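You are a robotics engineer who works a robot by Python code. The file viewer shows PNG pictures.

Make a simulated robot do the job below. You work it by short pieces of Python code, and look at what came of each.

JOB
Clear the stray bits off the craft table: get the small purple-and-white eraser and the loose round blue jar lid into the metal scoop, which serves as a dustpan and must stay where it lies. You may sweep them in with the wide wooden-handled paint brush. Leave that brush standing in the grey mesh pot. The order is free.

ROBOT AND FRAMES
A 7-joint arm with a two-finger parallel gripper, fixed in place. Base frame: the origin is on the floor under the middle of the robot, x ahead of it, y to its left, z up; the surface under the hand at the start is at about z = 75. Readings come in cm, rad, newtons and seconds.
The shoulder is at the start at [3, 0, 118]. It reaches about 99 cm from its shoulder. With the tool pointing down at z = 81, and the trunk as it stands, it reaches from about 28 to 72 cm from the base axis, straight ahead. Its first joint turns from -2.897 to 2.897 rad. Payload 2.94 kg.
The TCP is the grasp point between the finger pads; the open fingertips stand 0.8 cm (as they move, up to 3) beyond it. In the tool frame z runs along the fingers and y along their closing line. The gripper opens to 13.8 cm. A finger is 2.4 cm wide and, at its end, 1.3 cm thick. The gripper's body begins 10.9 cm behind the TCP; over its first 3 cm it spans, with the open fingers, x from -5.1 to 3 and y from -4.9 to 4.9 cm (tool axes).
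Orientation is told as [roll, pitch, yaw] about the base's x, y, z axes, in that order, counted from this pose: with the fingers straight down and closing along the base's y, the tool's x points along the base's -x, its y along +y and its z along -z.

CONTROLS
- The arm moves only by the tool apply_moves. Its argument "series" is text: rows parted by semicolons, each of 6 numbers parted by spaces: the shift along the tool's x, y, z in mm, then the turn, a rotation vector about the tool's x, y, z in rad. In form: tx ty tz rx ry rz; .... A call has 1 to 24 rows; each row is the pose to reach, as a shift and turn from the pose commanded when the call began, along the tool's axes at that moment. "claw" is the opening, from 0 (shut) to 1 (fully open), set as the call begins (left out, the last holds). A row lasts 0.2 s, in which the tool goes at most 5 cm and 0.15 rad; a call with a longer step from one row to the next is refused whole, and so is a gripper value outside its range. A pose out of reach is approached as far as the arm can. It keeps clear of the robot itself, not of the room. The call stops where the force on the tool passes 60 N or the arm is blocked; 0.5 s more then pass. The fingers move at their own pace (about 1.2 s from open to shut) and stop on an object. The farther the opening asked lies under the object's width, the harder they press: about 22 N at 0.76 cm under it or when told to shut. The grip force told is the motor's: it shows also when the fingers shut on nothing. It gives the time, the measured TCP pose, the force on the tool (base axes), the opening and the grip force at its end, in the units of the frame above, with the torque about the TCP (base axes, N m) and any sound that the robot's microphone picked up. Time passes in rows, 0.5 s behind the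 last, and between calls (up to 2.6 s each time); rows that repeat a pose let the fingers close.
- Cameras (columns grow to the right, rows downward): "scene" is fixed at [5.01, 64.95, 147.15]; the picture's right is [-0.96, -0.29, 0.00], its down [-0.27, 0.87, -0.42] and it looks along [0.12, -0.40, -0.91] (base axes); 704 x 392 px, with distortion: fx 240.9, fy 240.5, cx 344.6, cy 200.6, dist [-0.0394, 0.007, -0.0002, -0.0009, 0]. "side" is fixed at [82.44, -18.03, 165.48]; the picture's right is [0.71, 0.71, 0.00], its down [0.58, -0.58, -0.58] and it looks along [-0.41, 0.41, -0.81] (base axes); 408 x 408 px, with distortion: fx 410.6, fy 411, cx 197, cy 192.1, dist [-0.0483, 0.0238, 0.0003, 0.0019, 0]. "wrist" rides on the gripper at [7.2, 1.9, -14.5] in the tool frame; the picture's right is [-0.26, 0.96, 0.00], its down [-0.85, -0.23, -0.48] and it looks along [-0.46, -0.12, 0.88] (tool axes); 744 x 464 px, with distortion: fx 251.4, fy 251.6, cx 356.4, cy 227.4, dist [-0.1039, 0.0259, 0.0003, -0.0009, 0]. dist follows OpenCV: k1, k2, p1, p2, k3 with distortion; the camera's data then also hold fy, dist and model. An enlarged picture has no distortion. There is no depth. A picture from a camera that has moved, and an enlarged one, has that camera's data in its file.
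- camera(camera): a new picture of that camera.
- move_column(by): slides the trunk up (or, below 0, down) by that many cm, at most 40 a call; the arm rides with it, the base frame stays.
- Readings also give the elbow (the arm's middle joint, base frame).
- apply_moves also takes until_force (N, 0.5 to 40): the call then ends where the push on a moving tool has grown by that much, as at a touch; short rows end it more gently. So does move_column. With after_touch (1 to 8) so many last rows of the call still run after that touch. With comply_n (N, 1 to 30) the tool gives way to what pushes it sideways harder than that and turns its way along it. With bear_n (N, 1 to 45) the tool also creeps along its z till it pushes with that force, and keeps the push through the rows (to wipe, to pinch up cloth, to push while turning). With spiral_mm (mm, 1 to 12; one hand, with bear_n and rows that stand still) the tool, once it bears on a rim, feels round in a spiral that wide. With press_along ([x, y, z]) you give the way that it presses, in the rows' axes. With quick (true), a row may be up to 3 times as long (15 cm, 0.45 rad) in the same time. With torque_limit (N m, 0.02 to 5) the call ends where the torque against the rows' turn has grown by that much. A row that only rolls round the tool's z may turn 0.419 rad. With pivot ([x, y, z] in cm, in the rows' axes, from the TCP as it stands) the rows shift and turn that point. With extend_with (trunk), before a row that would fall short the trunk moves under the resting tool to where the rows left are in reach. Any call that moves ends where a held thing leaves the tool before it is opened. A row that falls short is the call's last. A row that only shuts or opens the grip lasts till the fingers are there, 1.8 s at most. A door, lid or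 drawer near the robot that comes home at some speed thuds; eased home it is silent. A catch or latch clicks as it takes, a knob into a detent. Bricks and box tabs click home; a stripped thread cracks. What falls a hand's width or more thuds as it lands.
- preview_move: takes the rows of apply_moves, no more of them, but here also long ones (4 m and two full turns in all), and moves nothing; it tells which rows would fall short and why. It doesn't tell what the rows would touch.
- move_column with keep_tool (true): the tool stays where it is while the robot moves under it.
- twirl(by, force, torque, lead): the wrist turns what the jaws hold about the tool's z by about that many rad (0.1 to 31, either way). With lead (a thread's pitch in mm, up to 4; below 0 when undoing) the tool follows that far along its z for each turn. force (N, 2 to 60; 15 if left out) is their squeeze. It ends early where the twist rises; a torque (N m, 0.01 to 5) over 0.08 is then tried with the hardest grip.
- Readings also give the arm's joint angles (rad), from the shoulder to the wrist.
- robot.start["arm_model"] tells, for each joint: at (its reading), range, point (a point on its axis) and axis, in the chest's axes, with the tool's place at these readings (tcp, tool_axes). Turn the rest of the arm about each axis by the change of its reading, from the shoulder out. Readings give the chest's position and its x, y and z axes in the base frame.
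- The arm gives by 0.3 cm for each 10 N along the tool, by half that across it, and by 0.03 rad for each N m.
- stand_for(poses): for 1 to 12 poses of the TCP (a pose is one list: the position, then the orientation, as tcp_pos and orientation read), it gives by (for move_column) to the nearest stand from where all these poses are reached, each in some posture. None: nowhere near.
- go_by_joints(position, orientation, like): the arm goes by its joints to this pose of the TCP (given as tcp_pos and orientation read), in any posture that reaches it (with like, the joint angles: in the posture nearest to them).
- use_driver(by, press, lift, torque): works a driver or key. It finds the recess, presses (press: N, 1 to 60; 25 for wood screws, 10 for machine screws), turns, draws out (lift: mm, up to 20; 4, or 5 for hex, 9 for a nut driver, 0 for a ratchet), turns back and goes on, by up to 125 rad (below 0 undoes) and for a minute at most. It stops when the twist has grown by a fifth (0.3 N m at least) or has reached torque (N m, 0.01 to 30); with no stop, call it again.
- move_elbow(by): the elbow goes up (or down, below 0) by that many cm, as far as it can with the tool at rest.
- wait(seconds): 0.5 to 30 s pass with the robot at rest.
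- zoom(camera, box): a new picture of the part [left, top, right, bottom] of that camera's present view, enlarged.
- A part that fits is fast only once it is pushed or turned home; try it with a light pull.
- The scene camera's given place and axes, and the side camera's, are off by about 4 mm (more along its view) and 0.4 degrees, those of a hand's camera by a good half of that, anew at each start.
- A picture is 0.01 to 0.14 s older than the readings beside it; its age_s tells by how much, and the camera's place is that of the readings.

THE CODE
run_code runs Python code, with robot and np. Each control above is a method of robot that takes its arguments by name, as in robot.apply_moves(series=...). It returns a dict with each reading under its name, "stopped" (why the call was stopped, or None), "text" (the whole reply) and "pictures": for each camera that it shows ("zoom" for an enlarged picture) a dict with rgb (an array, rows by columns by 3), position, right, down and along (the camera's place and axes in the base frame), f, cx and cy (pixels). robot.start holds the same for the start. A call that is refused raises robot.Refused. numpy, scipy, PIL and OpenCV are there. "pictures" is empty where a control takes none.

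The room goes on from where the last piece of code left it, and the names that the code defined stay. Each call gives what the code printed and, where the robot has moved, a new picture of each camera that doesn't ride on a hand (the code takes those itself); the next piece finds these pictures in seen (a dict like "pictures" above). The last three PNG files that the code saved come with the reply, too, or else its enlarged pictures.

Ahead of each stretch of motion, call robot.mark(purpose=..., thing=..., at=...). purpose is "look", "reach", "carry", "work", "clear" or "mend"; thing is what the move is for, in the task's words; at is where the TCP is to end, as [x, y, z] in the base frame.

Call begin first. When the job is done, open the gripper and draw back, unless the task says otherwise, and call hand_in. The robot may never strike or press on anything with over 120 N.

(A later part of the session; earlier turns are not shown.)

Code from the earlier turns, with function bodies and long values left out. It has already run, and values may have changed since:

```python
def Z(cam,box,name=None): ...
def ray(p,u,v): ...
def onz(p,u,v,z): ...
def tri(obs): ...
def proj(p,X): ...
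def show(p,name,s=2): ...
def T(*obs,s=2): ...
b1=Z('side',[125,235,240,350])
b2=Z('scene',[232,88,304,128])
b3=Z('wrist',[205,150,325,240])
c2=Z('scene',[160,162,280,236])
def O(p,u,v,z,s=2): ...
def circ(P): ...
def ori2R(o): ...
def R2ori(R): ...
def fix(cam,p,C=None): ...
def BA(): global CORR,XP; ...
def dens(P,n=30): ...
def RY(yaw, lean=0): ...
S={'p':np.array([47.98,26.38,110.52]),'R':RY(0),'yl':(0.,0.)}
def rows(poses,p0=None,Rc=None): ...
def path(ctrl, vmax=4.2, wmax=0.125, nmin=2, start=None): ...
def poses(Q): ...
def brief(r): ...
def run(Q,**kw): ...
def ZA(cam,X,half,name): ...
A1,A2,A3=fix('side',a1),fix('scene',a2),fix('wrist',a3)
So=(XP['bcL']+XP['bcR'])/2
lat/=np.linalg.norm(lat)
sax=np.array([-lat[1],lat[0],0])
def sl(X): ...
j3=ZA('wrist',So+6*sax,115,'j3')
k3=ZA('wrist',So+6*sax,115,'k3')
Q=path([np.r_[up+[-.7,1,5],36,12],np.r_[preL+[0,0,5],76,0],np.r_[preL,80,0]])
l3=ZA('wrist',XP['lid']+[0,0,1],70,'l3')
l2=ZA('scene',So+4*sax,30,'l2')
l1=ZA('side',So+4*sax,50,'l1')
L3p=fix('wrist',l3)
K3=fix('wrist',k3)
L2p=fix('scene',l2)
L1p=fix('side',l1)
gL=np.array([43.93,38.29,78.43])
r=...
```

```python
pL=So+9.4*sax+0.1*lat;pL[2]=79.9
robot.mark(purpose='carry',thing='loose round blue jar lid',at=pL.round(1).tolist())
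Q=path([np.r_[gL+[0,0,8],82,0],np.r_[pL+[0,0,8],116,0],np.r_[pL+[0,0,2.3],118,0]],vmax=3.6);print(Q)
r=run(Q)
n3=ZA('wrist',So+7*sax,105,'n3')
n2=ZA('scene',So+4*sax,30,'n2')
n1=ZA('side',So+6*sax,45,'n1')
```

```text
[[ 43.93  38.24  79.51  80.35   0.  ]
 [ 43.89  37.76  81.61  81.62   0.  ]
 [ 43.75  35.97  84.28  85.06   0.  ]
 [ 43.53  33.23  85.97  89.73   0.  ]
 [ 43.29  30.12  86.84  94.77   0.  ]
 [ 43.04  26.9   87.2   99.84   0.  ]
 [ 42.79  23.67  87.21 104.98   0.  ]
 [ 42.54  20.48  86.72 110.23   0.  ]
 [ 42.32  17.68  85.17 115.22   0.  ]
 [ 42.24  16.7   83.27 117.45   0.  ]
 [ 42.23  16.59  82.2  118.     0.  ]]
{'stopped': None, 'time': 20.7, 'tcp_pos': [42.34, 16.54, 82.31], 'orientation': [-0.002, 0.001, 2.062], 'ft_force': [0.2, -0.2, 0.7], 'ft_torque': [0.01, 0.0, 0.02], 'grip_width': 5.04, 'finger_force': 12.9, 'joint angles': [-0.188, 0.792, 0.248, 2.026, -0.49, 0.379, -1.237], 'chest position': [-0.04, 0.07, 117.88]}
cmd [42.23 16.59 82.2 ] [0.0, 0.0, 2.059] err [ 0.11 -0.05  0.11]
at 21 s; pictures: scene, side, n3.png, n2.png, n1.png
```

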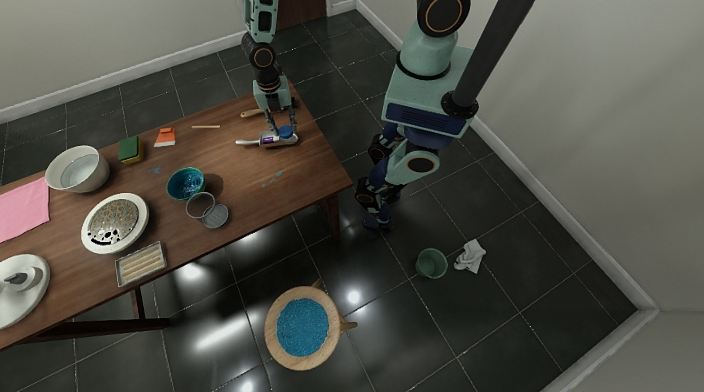

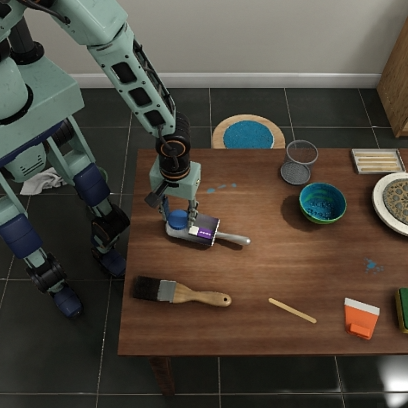

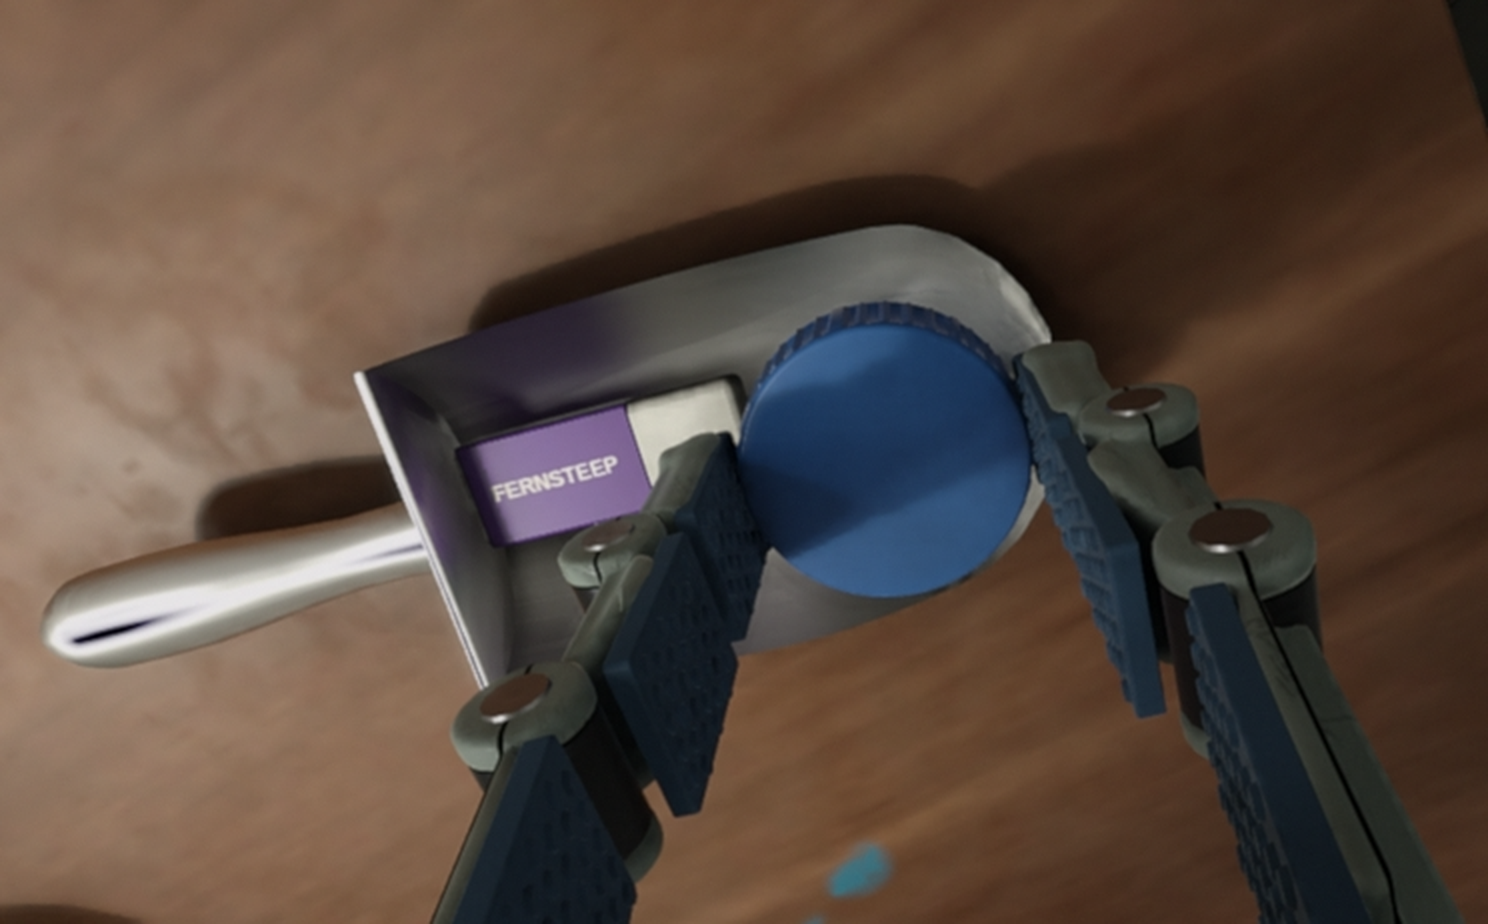

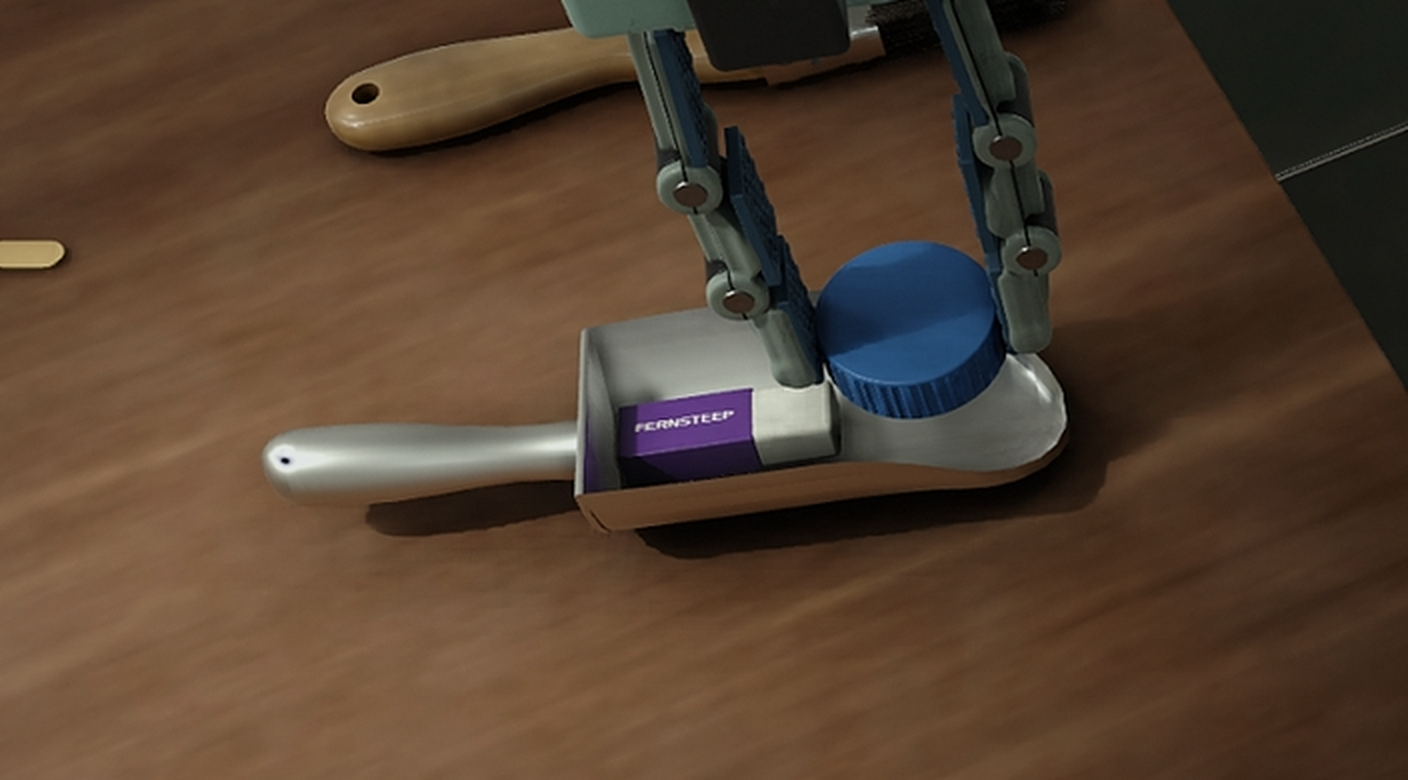

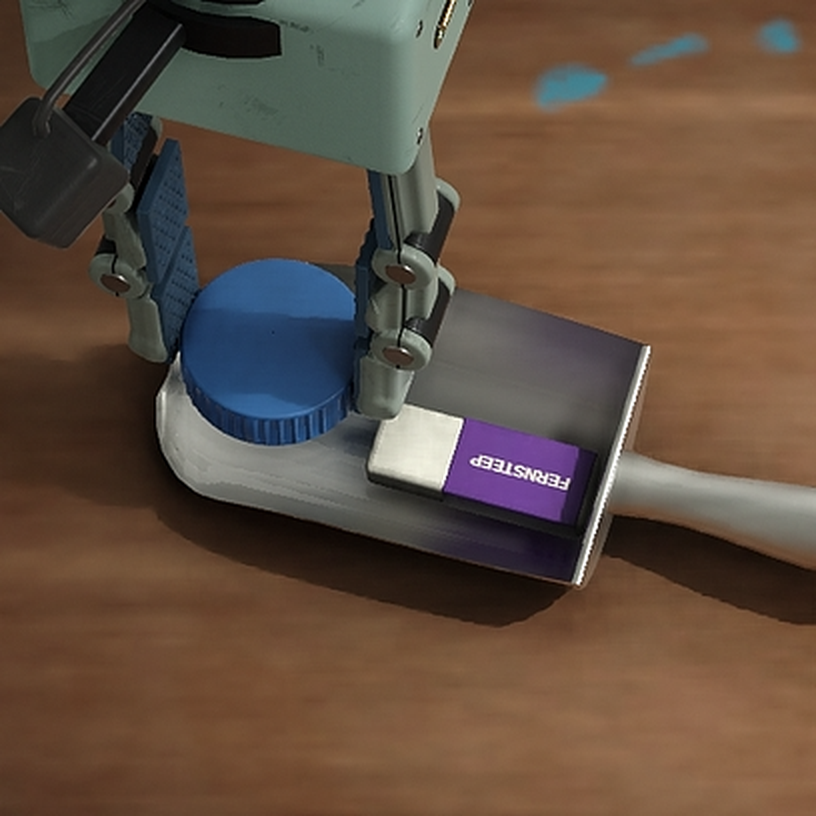

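```python
N1,N2,N3=fix('side',n1),fix('scene',n2),fix('wrist',n3)
X,e=T((N1,273,338),(N2,906,313),(N3,886,459));print('lid',sl(X),e)
c,d=circ([O(N3,u,v,X[2]) for u,v in[(741,470),(880,323),(1031,450),(890,597)]]);print(sl(np.r_[c,X[2]]),d)
X,e=T((N1,370,468),(N2,826,381),(N3,728,379));print('eraser end',sl(X),e)
X,e=T((N1,445,486),(N2,751,389),(N3,627,405));print('eraser mid',sl(X),e)
print(sl(O(N3,358,375,77.5)))
```

```text
lid [ 9.59 -0.1  80.09] [0.15, 0.06, 0.15]
[ 9.5  -0.06 80.09] 5.122223957199876
eraser end [ 6.55 -1.25 76.55] [0.11, 0.05, 0.13]
eraser mid [ 4.4  -1.27 76.66] [0.13, 0.05, 0.15]
[-0.13 -3.59 77.5 ]
at 21 s; pictures: none, as the robot has not moved
```

```python
pL=So+9.33*sax+0.18*lat;pL[2]=79.8
robot.mark(purpose='carry',thing='loose round blue jar lid',at=pL.round(1).tolist())
Q=path([np.r_[pL,118,0]],vmax=0.35)
r=run(Q,until_force=2.0)
o3=ZA('wrist',So+7*sax,105,'o3')
o2=ZA('scene',So+4*sax,30,'o2')
o1=ZA('side',So+6*sax,45,'o1')
```

```text
{'stopped': "stopped in row 9: the force on the tool changed by as much as was asked; the commanded pose now lies on the row's line, as far along as the tool got", 'time': 23.0, 'tcp_pos': [42.45, 16.59, 80.18], 'orientation': [-0.002, 0.001, 2.06], 'ft_force': [-0.8, -0.5, 0.6], 'ft_torque': [0.0, -0.01, 0.04], 'grip_width': 5.04, 'finger_force': 12.5, 'joint angles': [-0.215, 0.848, 0.216, 2.005, -0.508, 0.339, -1.218], 'chest position': [-0.02, 0.07, 117.88]}
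cmd [42.26 16.69 79.8 ] [0.0, 0.0, 2.059] err [ 0.19 -0.1   0.38]
at 23 s; pictures: scene, side, o3.png, o2.png, o1.png
```

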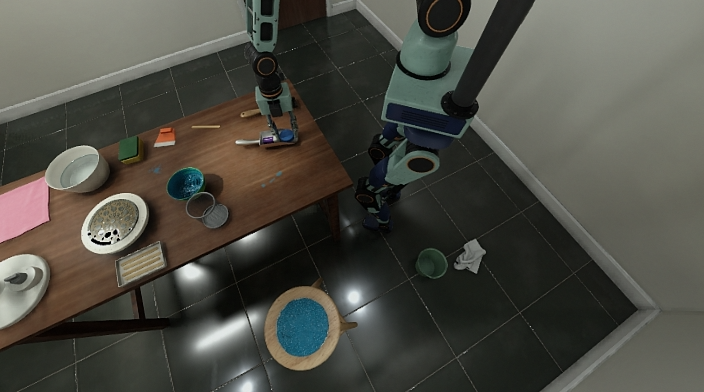

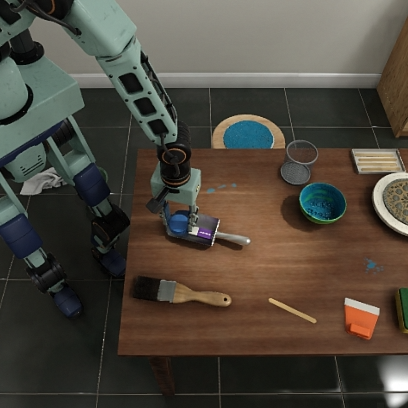

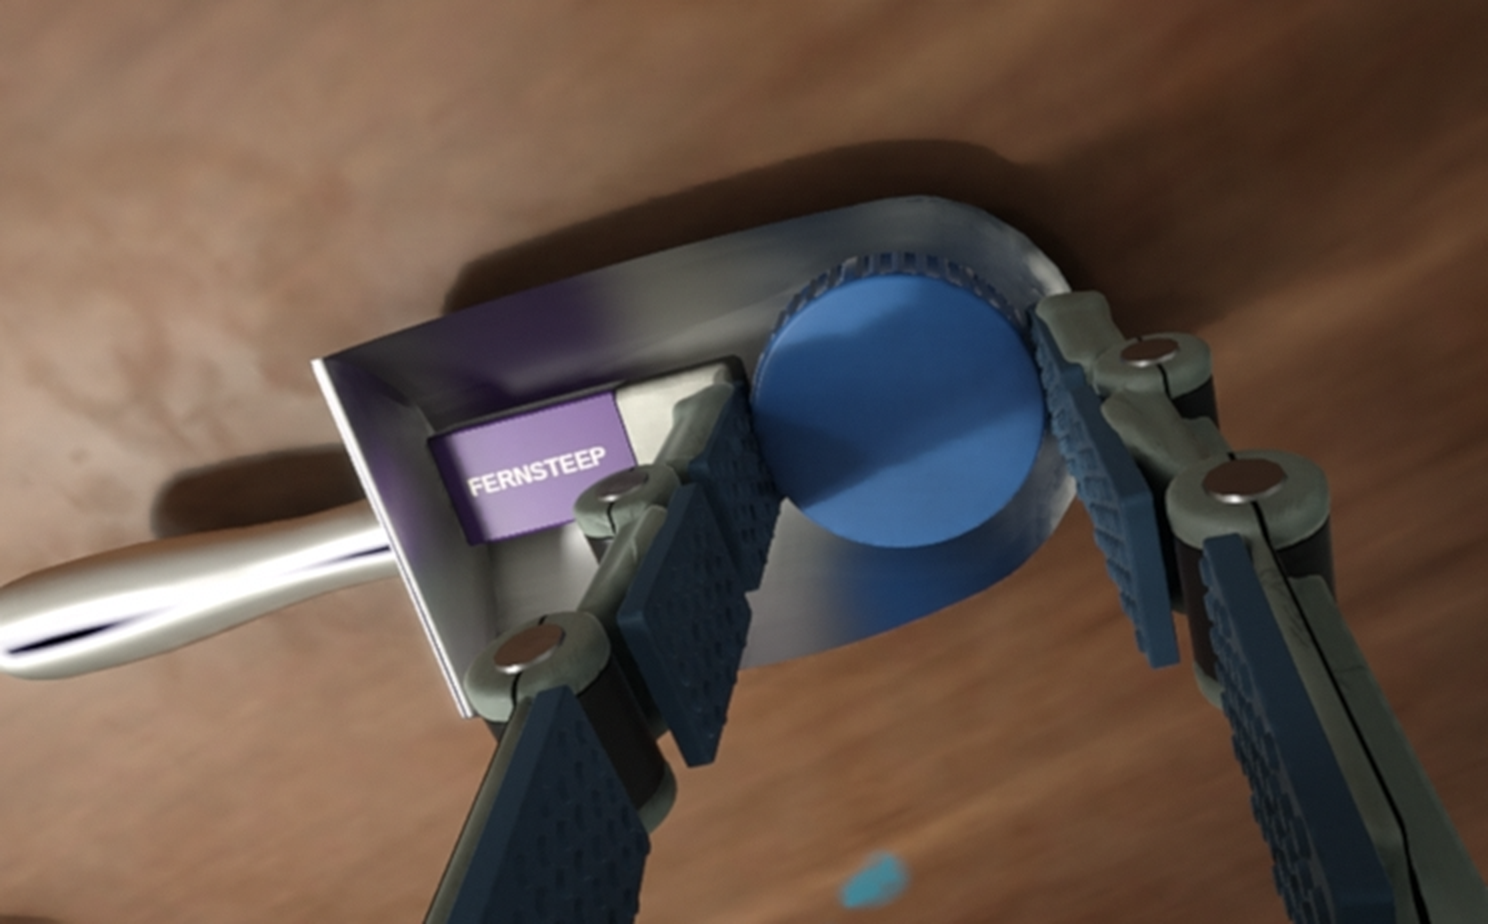

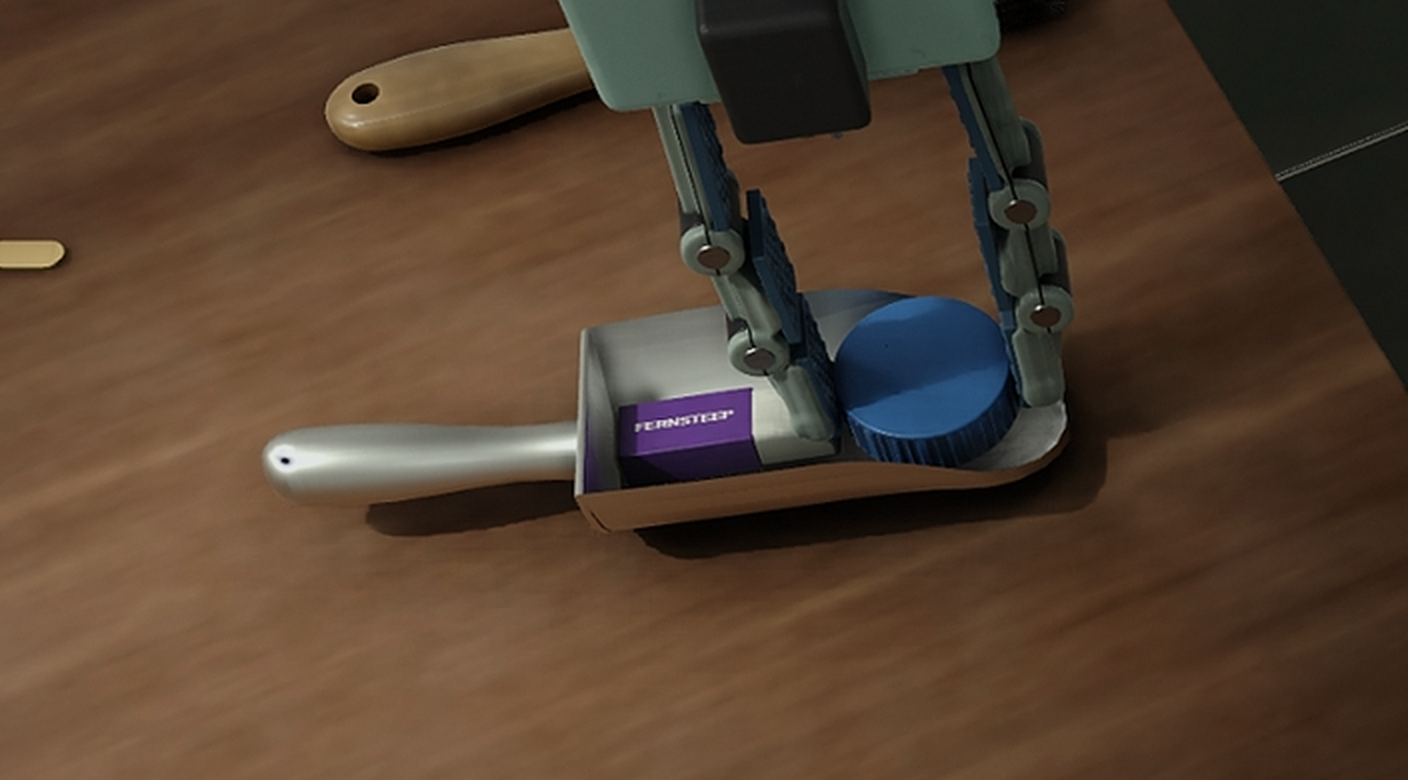

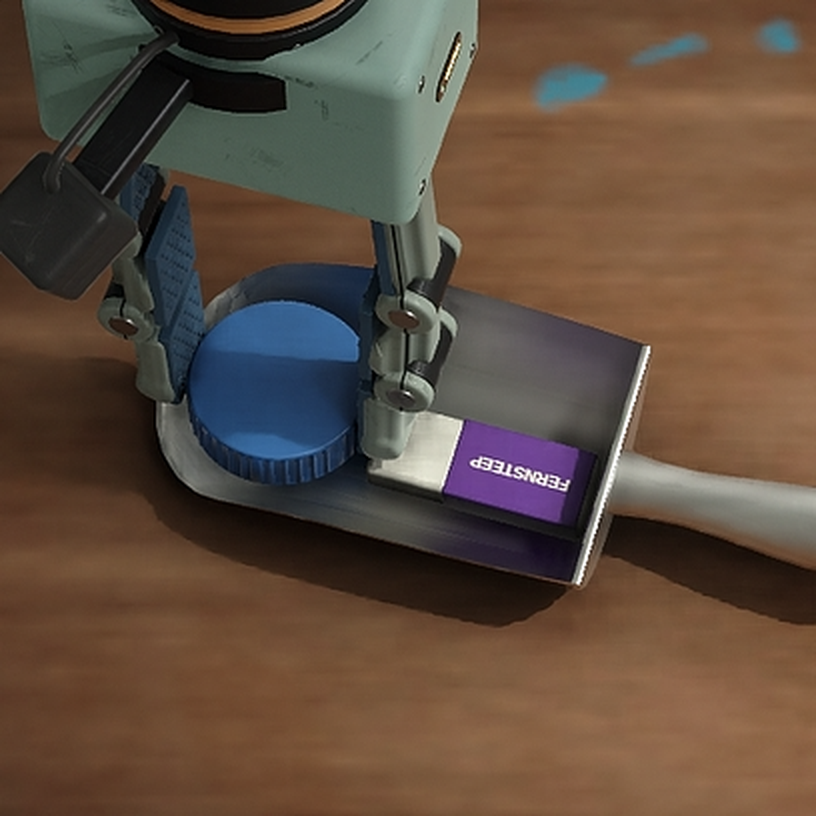

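```python
S['p']=np.array([42.27,16.68,80.13])
robot.mark(purpose='clear',thing='loose round blue jar lid',at=S['p'].round(1).tolist())
r=robot.apply_moves(series='0 0 0 0 0 0',claw=0.43);brief(r)
p2=ZA('scene',So+4*sax,30,'p2')
p3=ZA('wrist',So+7*sax,105,'p3')
B1,B2,B3=fix('side',b1),fix('scene',b2),fix('wrist',b3)
print('hole',XP['hole'],O(K3,413,874,76.24),O(fix('wrist',j3),361,894,76.24))
fm=(XP['f1']+XP['f2'])/2;bax=XP['hole']-fm;bax[2]=0;bax/=np.linalg.norm(bax);bl=np.array([-bax[1],bax[0],0])
t1=T((B1,97,287),(B2,1268,350),(B3,355,112))[0];t2=T((B1,55,432),(B2,1212,175),(B3,245,305))[0]
Bo=fm+bax*(((t1+t2)/2-fm)@bax)
def tb(X):return np.array([(X-Bo)@bax,(X-Bo)@bl,X[2]])
print(np.degrees(np.arctan2(bax[1],bax[0])),Bo,tb(t1),tb(t2),tb(XP['f1']),tb(XP['f2']),tb(XP['hole']))
for u,v in[(367,333),(420,354),(460,381),(500,396),(540,400),(600,400),(660,403),(720,418),(754,465),(700,505),(640,498),(580,481),(530,467),(490,461),(450,464),(400,477),(345,482)]:
    print(tb(O(B1,u,v,75.65)))
```

```text
{'stopped': None, 'time': 23.5, 'tcp_pos': [42.44, 16.59, 80.17], 'orientation': [-0.002, 0.001, 2.06], 'ft_force': [-0.4, 0.5, 1.2], 'ft_torque': [0.02, 0.03, 0.03], 'grip_width': 5.87, 'finger_force': 0.2, 'joint angles': [-0.215, 0.846, 0.216, 2.007, -0.508, 0.339, -1.218], 'chest position': [-0.02, 0.07, 117.88]}
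hole [63.41 10.64 76.24] [63.37 10.6  76.24] [63.42 10.5  76.24]
35.87253121924193 [46.35 -1.7  76.2 ] [ 0.04  2.52 76.18] [-0.04 -2.58 76.25] [ 9.37  2.39 76.24] [ 9.41 -2.39 76.17] [21.06  0.   76.24]
[ 9.27  2.58 75.65]
[11.14  2.14 75.65]
[12.6   1.42 75.65]
[13.98  1.12 75.65]
[15.3   1.19 75.65]
[17.24  1.5  75.65]
[19.19  1.71 75.65]
[21.19  1.51 75.65]
[22.46  0.11 75.65]
[20.9  -1.48 75.65]
[18.97 -1.56 75.65]
[16.98 -1.31 75.65]
[15.32 -1.1  75.65]
[14.01 -1.11 75.65]
[12.75 -1.41 75.65]
[11.24 -2.09 75.65]
[ 9.52 -2.54 75.65]
at 24 s; pictures: scene, side, p2.png, p3.png
```

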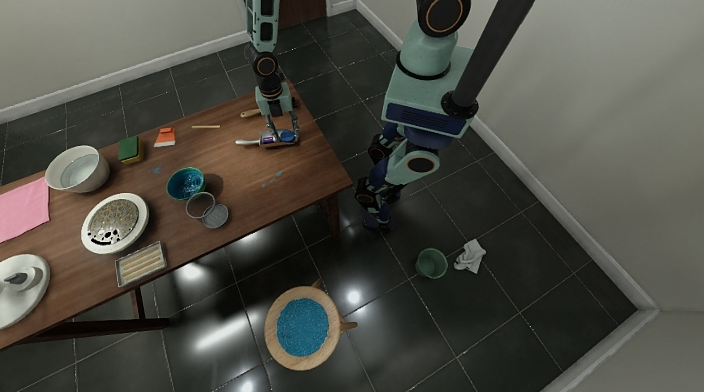

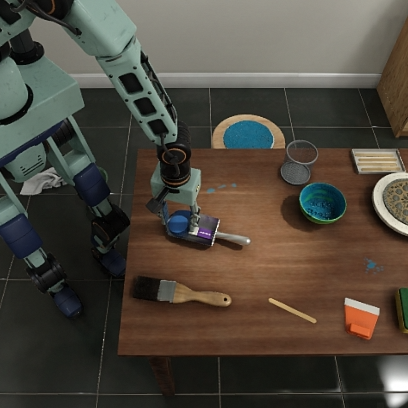

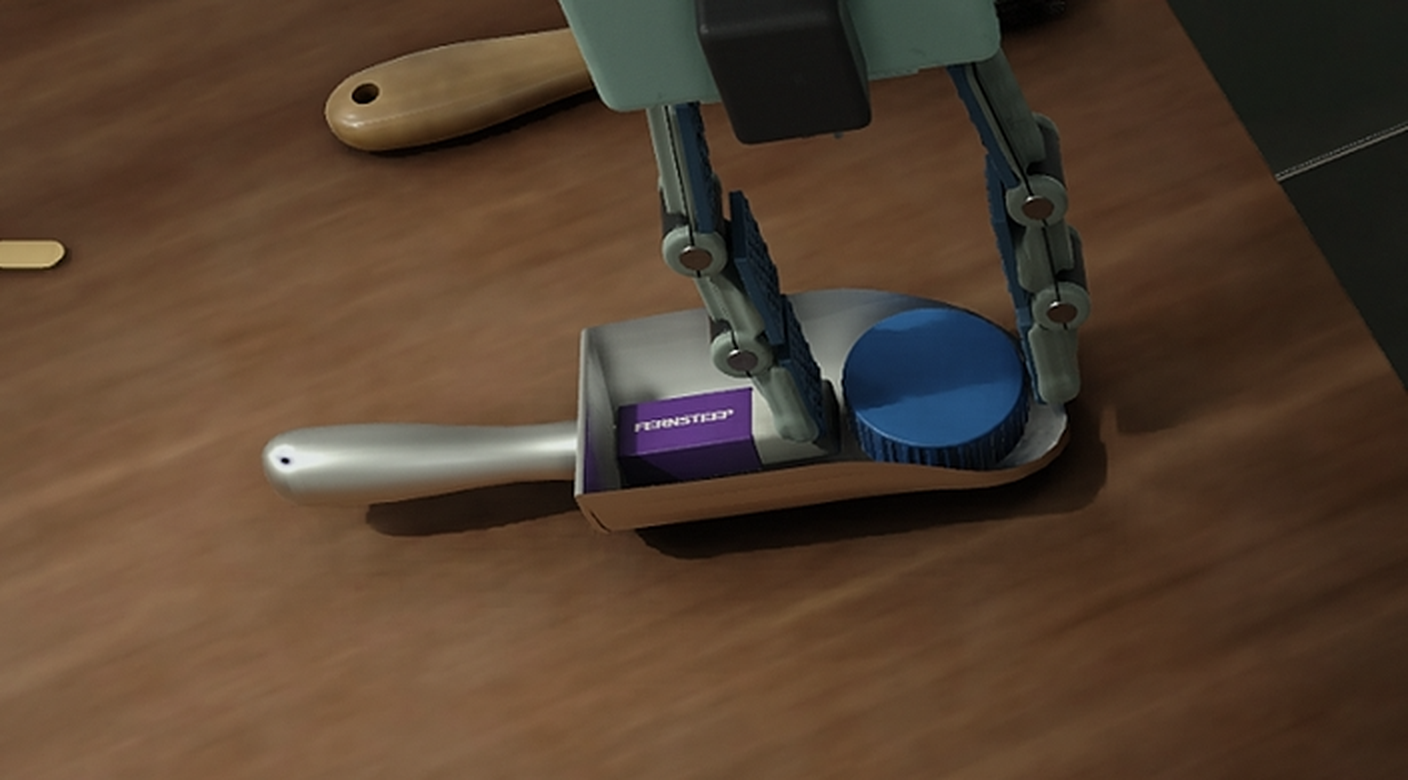

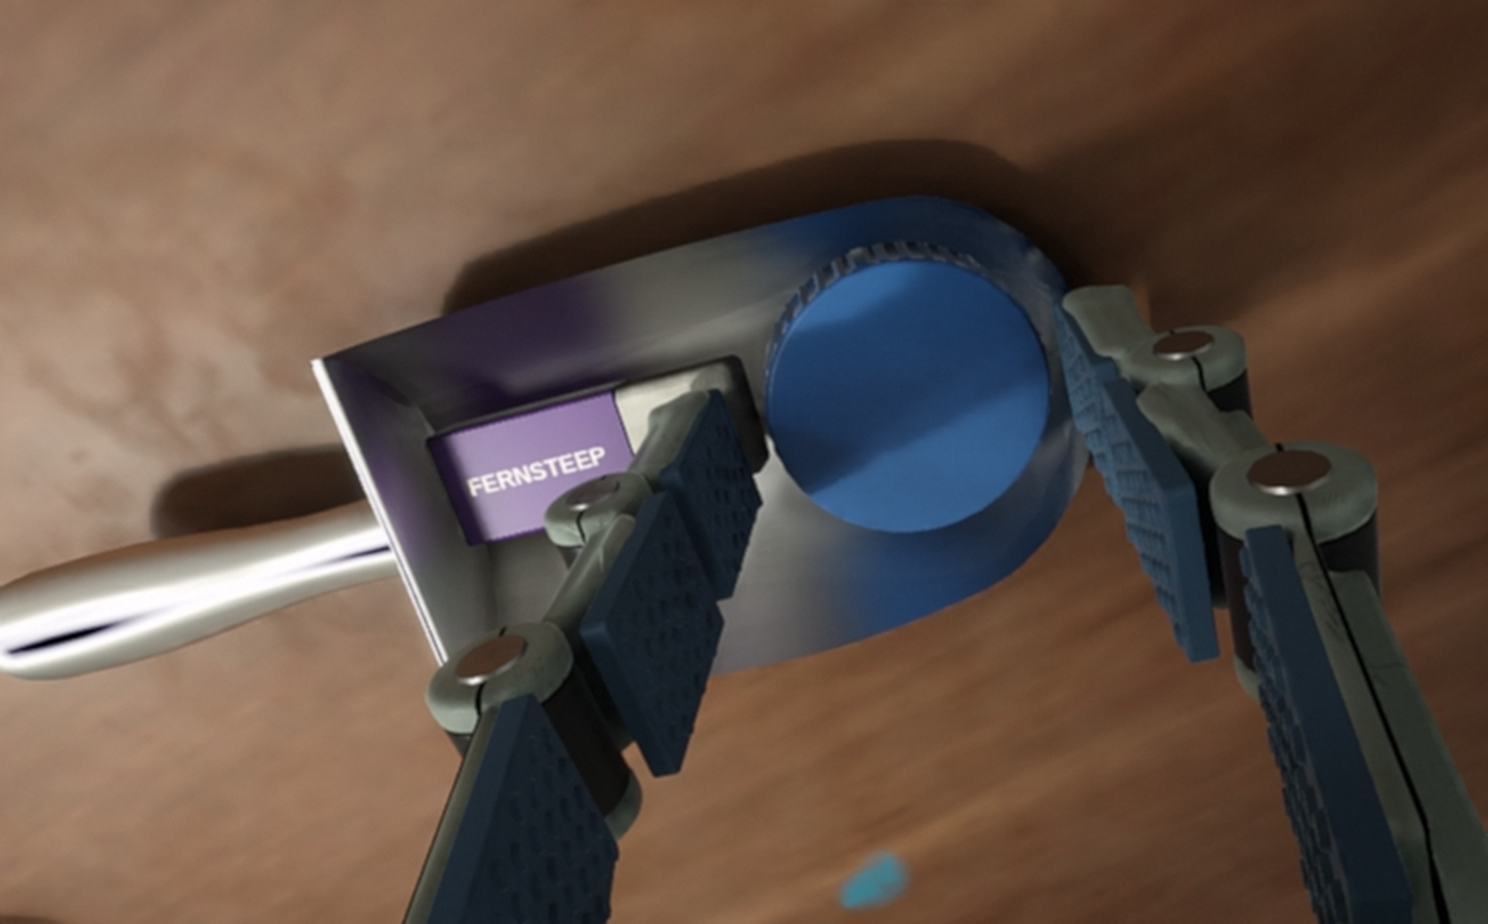

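```python
Rb=RY(35.9,-13)
tipB=Bo+14.4*bax;tipB[2]=75.36;gB=tipB-3*Rb[:,2]+[0,0.06,0];preB=gB-4*Rb[:,2]
Q=path([np.r_[S['p']+[0,0,5],118,0],np.r_[S['p']+[3,-2,9],102,-2],np.r_[preB-5*Rb[:,2],42,-13],np.r_[preB,35.9,-13]],vmax=3.6,wmax=0.135);print(Q)
pv=robot.preview_move(series=rows(poses(Q)))['text'];print(pv)
if 'every row is in reach' in pv:
    robot.mark(purpose='reach',thing='wide wooden-handled paint brush',at=gB.round(1).tolist())
    r=run(Q)
    q3=ZA('wrist',tipB,105,'q3')
    q2=ZA('scene',So+4*sax,30,'q2')
```

```text
[[ 42.29  16.66  81.32 117.88  -0.02]
 [ 42.52  16.52  83.68 116.69  -0.16]
 [ 43.59  15.8   86.87 110.98  -0.88]
 [ 45.17  14.91  88.04 103.39  -1.98]
 [ 46.92  14.07  88.39  95.82  -3.24]
 [ 48.74  13.25  88.44  88.26  -4.56]
 [ 50.58  12.45  88.34  80.71  -5.91]
 [ 52.45  11.65  88.13  73.16  -7.29]
 [ 54.3   10.86  87.81  65.61  -8.66]
 [ 56.04  10.06  87.29  58.05  -9.98]
 [ 57.63   9.27  86.47  50.48 -11.24]
 [ 58.93   8.46  85.07  42.89 -12.35]
 [ 59.39   7.92  83.35  37.81 -12.91]
 [ 59.29   7.72  82.18  35.9  -13.  ]]
every row is in reach
{'stopped': None, 'time': 26.8, 'tcp_pos': [59.19, 7.74, 82.23], 'orientation': [0.001, 0.233, 0.622], 'ft_force': [0.0, -0.5, 0.7], 'ft_torque': [0.03, 0.01, -0.05], 'grip_width': 5.87, 'finger_force': 0.1, 'joint angles': [-0.197, 1.147, -0.024, 1.164, -0.087, 1.044, -0.387], 'chest position': [-0.02, 0.06, 117.88]}
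cmd [59.29  7.72 82.18] [0.0, 0.227, 0.627] err [-0.1   0.02  0.05]
at 27 s; pictures: scene, side, q3.png, q2.png
```

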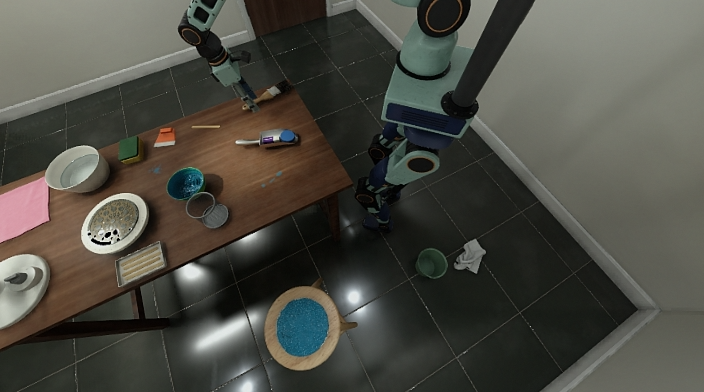

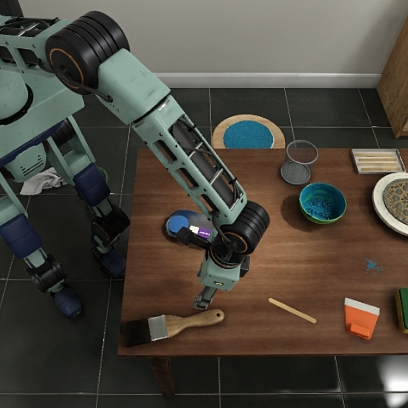

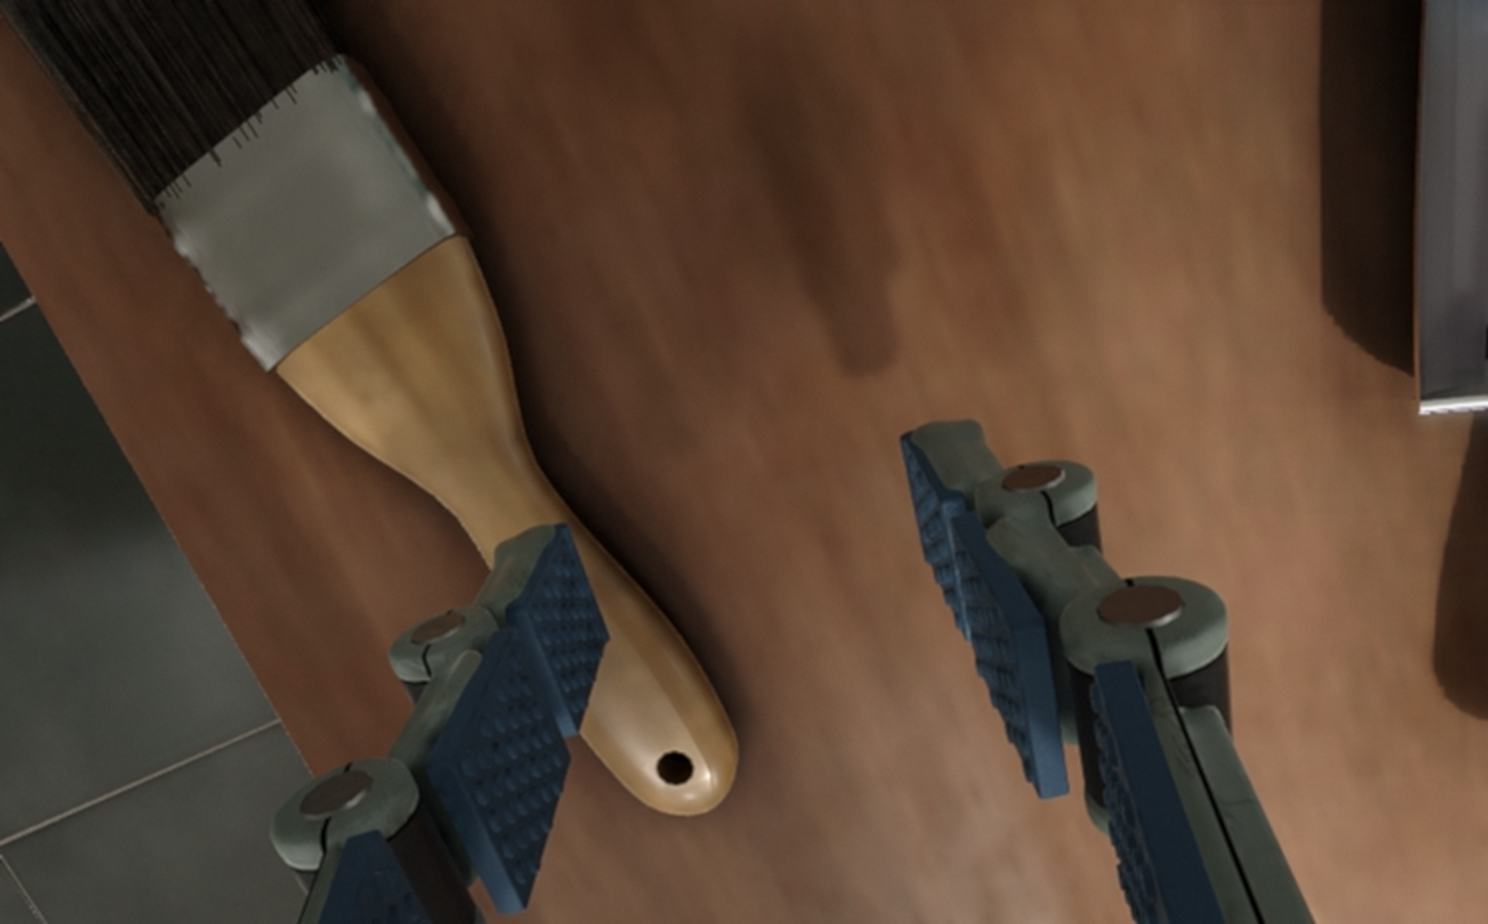

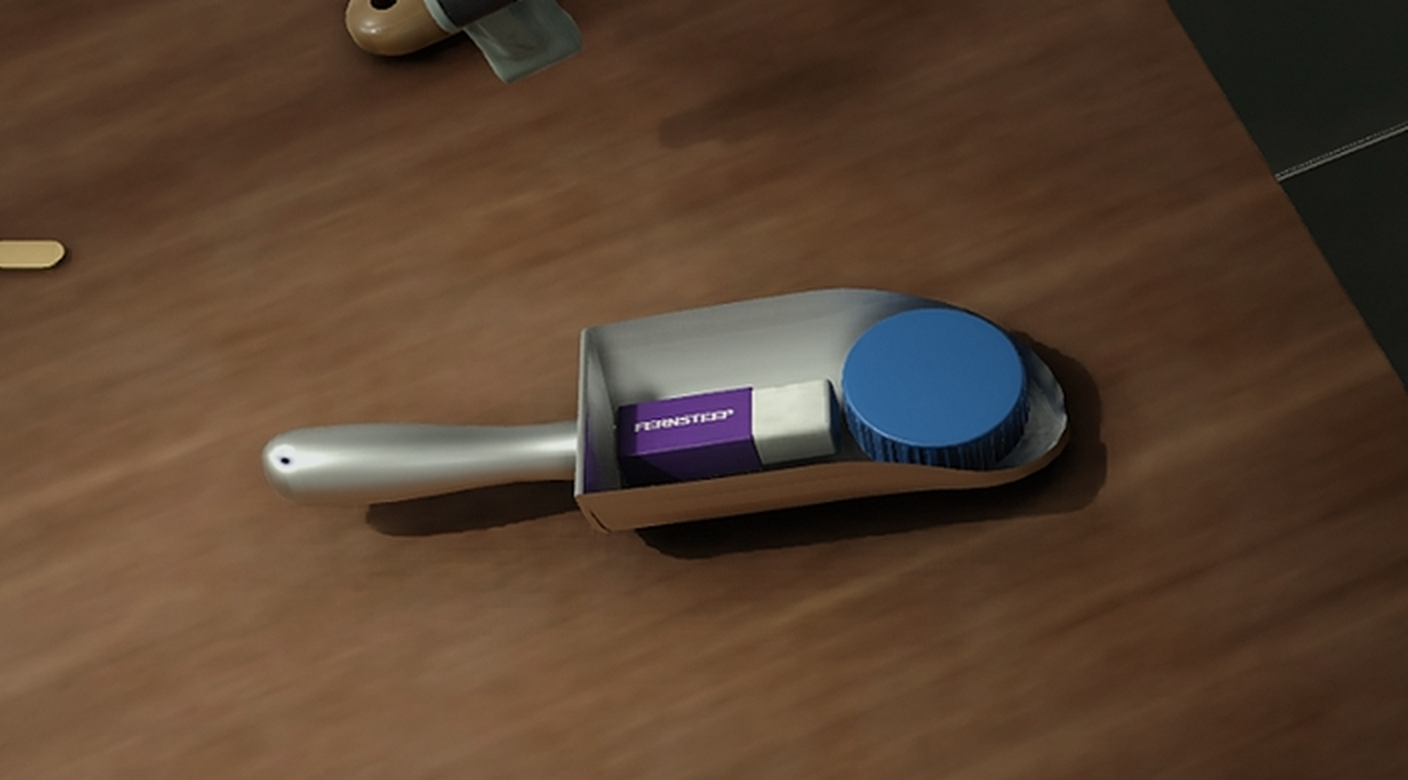

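```python
print(r['text'])
Q3=fix('wrist',q3)
hole=O(Q3,675,768,76.24);fa=O(Q3,456,235,76.22);fb=O(Q3,270,371,76.2)
print(hole,fa,fb,np.linalg.norm(fa-fb),np.linalg.norm(hole-(fa+fb)/2))
s1=Z('side',[112,270,232,390]);show(s1,'s1')
s2=Z('scene',[228,72,308,118]);show(s2,'s2')
s3=Z('scene',[160,162,280,236]);show(s3,'s3')
```

```text
time: 26.8
tcp_pos: [59.19, 7.74, 82.23]
orientation: [0.001, 0.233, 0.622]
ft_force: [0.0, -0.5, 0.7]
ft_torque: [0.03, 0.01, -0.05]
grip_width: 5.87
finger_force: 0.1
joint angles: [-0.197, 1.147, -0.024, 1.164, -0.087, 1.044, -0.387]
elbow: [36.86, 6.75, 129.51]
joints allow a turn about the tool's z of: [3.84, -2.967]
trunk travel left (down, up): [-40.0, 5.4]
chest position: [-0.02, 0.06, 117.88]
chest axes: [[1.0, 0.0, 0.0], [0.0, 1.0, 0.0001], [0.0, -0.0001, 1.0]]
[64.64  7.57 76.24] [55.62 -0.28 76.22] [59.51 -3.22 76.2 ] 4.877554209848802 11.696669555483604
at 27 s; pictures: s1.png, s2.png, s3.png
```

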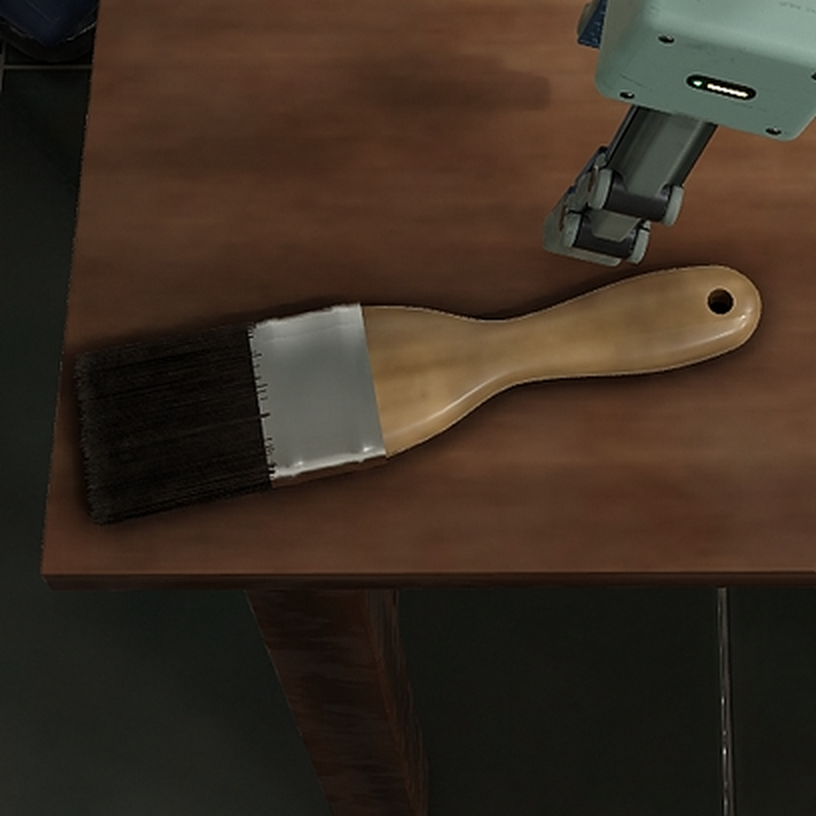

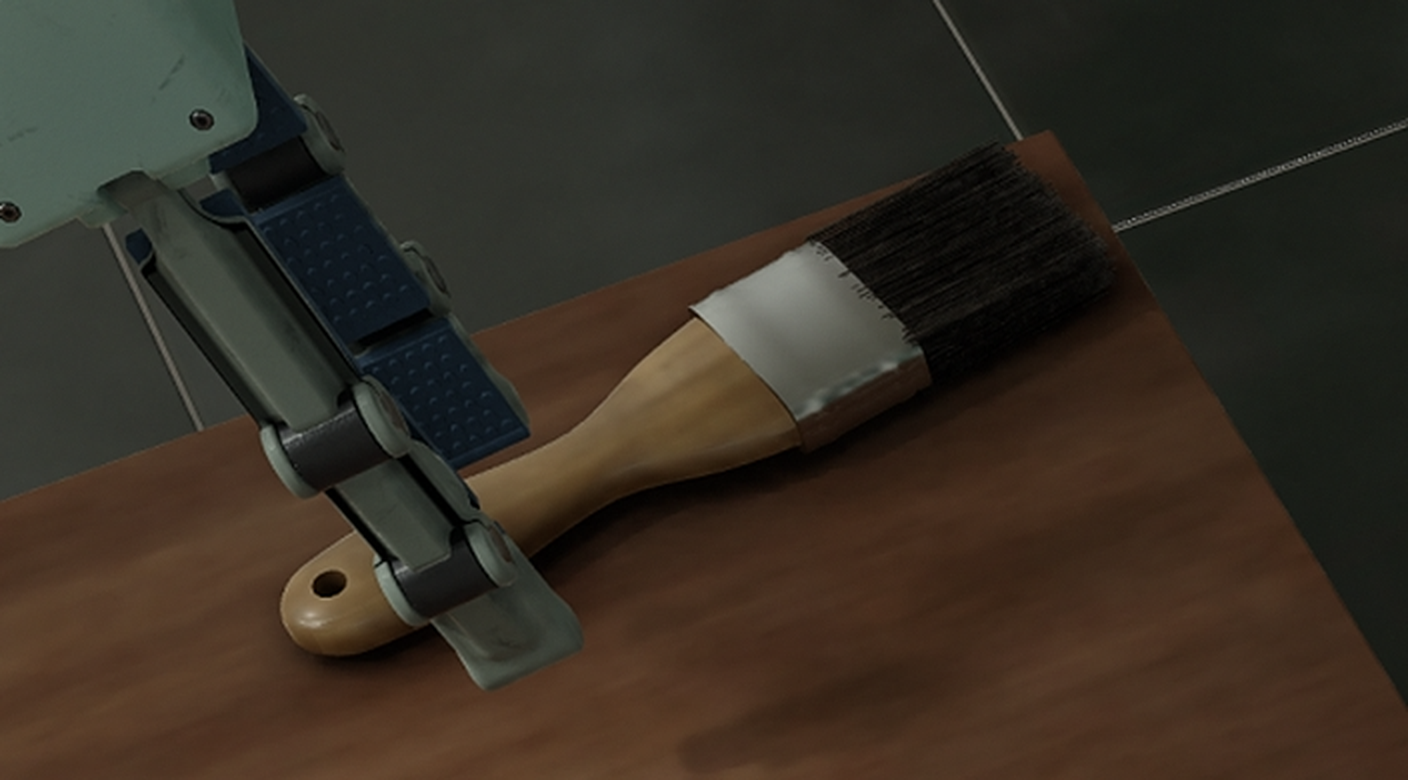

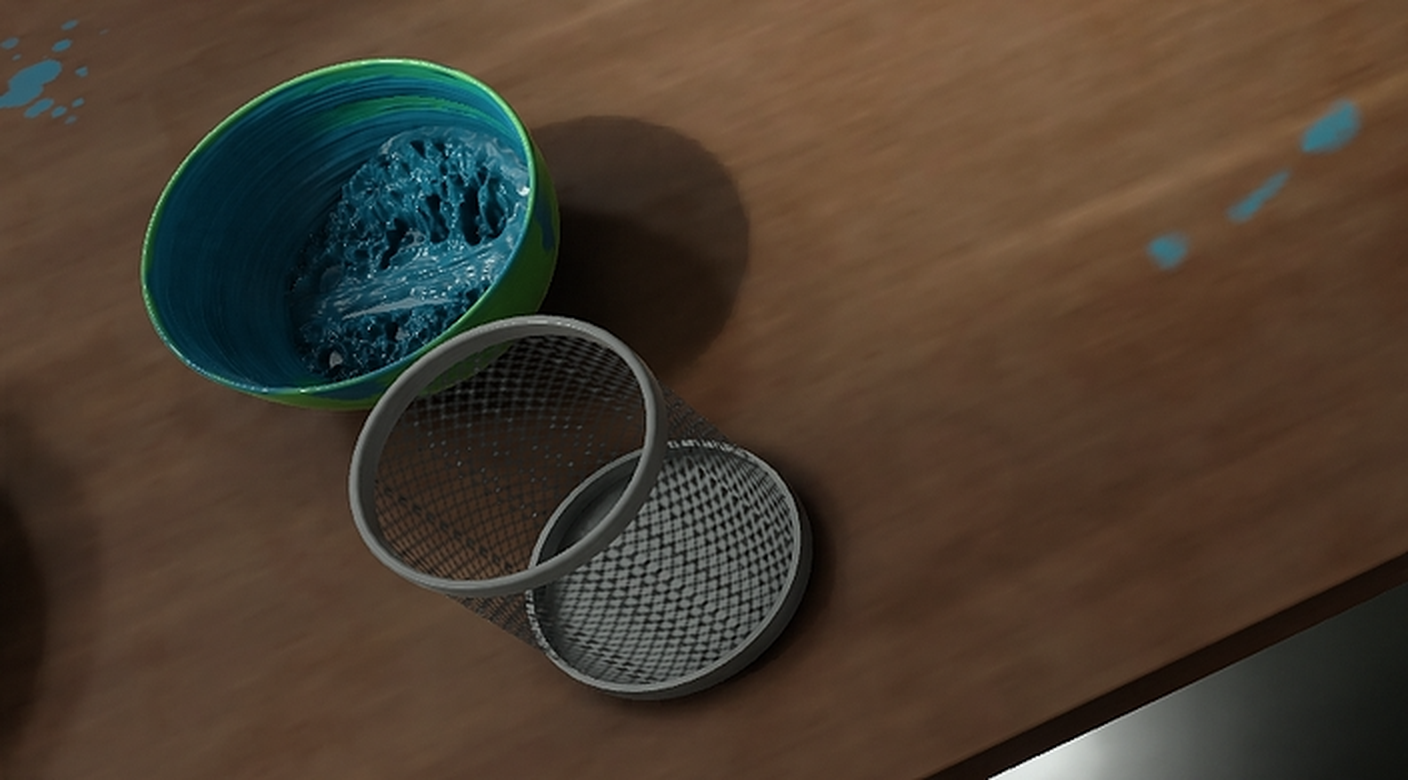

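```python
S1,S2=fix('side',s1),fix('scene',s2)
hole,e=T((Q3,675,768),(S1,720,301),(S2,329,584));print(hole,e)
fa,e=T((Q3,456,235),(S1,360,304),(S2,800,424));print(fa,e)
fb,e=T((Q3,270,371),(S1,386,454),(S2,691,307));print(fb,e)
fm=(fa+fb)/2;bax=hole-fm;bax[2]=0;bax/=np.linalg.norm(bax);bl=np.array([-bax[1],bax[0],0]);Bo=fm-9.39*bax
yb=np.degrees(np.arctan2(bax[1],bax[0]));print(yb,Bo)
Rb=RY(yb,-13)
tipB=Bo+14.4*bax;tipB[2]=75.36;gB=tipB-3*Rb[:,2]+[0,0.05,0]
Q=path([np.r_[gB[:2]+0.8*bax[:2],82.2,yb,-13],np.r_[gB-2.5*Rb[:,2],yb,-13],np.r_[gB,yb,-13]],vmax=1.9);print(Q)
pv=robot.preview_move(series=rows(poses(Q)))['text'];print(pv)
if 'every row is in reach' in pv and abs(yb-52.8)<2:
    robot.mark(purpose='reach',thing='wide wooden-handled paint brush',at=gB.round(1).tolist())
    r=run(Q)
    t3=ZA('wrist',tipB,105,'t3')
    t2=ZA('scene',tipB,30,'t2')
```

```text
[64.62  7.19 76.29] [0.38, 0.28, 0.14]
[55.95 -1.11 75.82] [0.73, 0.42, 0.45]
[60.11 -3.97 75.84] [0.71, 0.34, 0.5]
55.88940388415969 [ 52.76 -10.32  75.83]
[[ 59.55   7.19  82.18  38.09 -13.  ]
 [ 60.07   6.12  82.16  42.48 -13.  ]
 [ 60.84   4.52  82.07  49.02 -13.  ]
 [ 61.55   2.95  81.69  55.3  -13.  ]
 [ 61.44   2.54  80.02  55.89 -13.  ]
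 [ 61.29   2.32  78.86  55.89 -13.  ]
 [ 61.22   2.22  78.28  55.89 -13.  ]]
every row is in reach
at 27 s; pictures: scene, side
```

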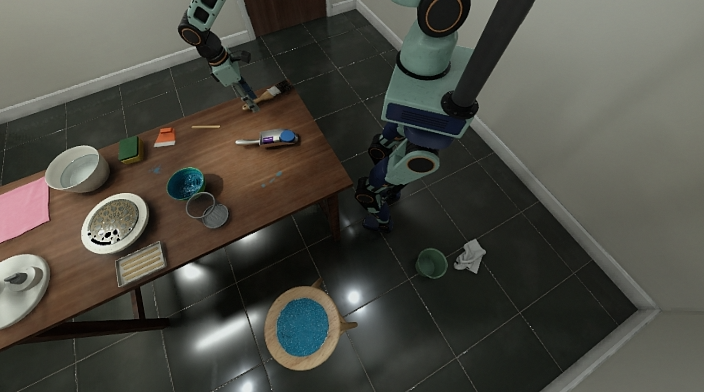

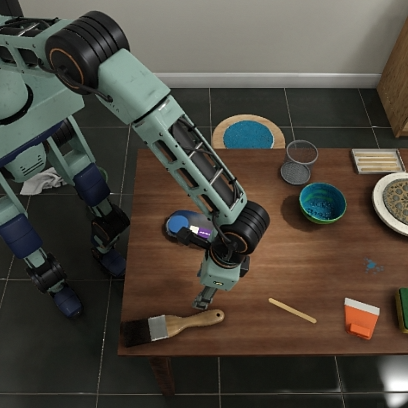

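```python
u3=ZA('wrist',[59,0,76],125,'u3')
u1=Z('side',[112,270,232,390]);show(u1,'u1')
print(np.abs(u1['rgb'].astype(int)-s1['rgb']).mean(),u3['position'],q3['position'])
U3=fix('wrist',u3)
for o in([(S1,720,301),(S2,329,584)],[(S1,360,304),(S2,800,424)],[(S1,386,454),(S2,691,307)]):
    X,e=T(*o);print(X,e,2*proj(U3,X))
```

```text
0.8074558663334614 [55.13  7.1  98.01] [55.16  7.08 98.  ]
[64.68  6.95 76.23] [0.04, 0.04] [[951.61 764.67]]
[56.21 -1.53 75.98] [0.02, 0.02] [[744.76 345.56]]
[60.43 -4.27 76.14] [0.04, 0.04] [[599.58 468.8 ]]
at 27 s; pictures: u3.png, u1.png
```

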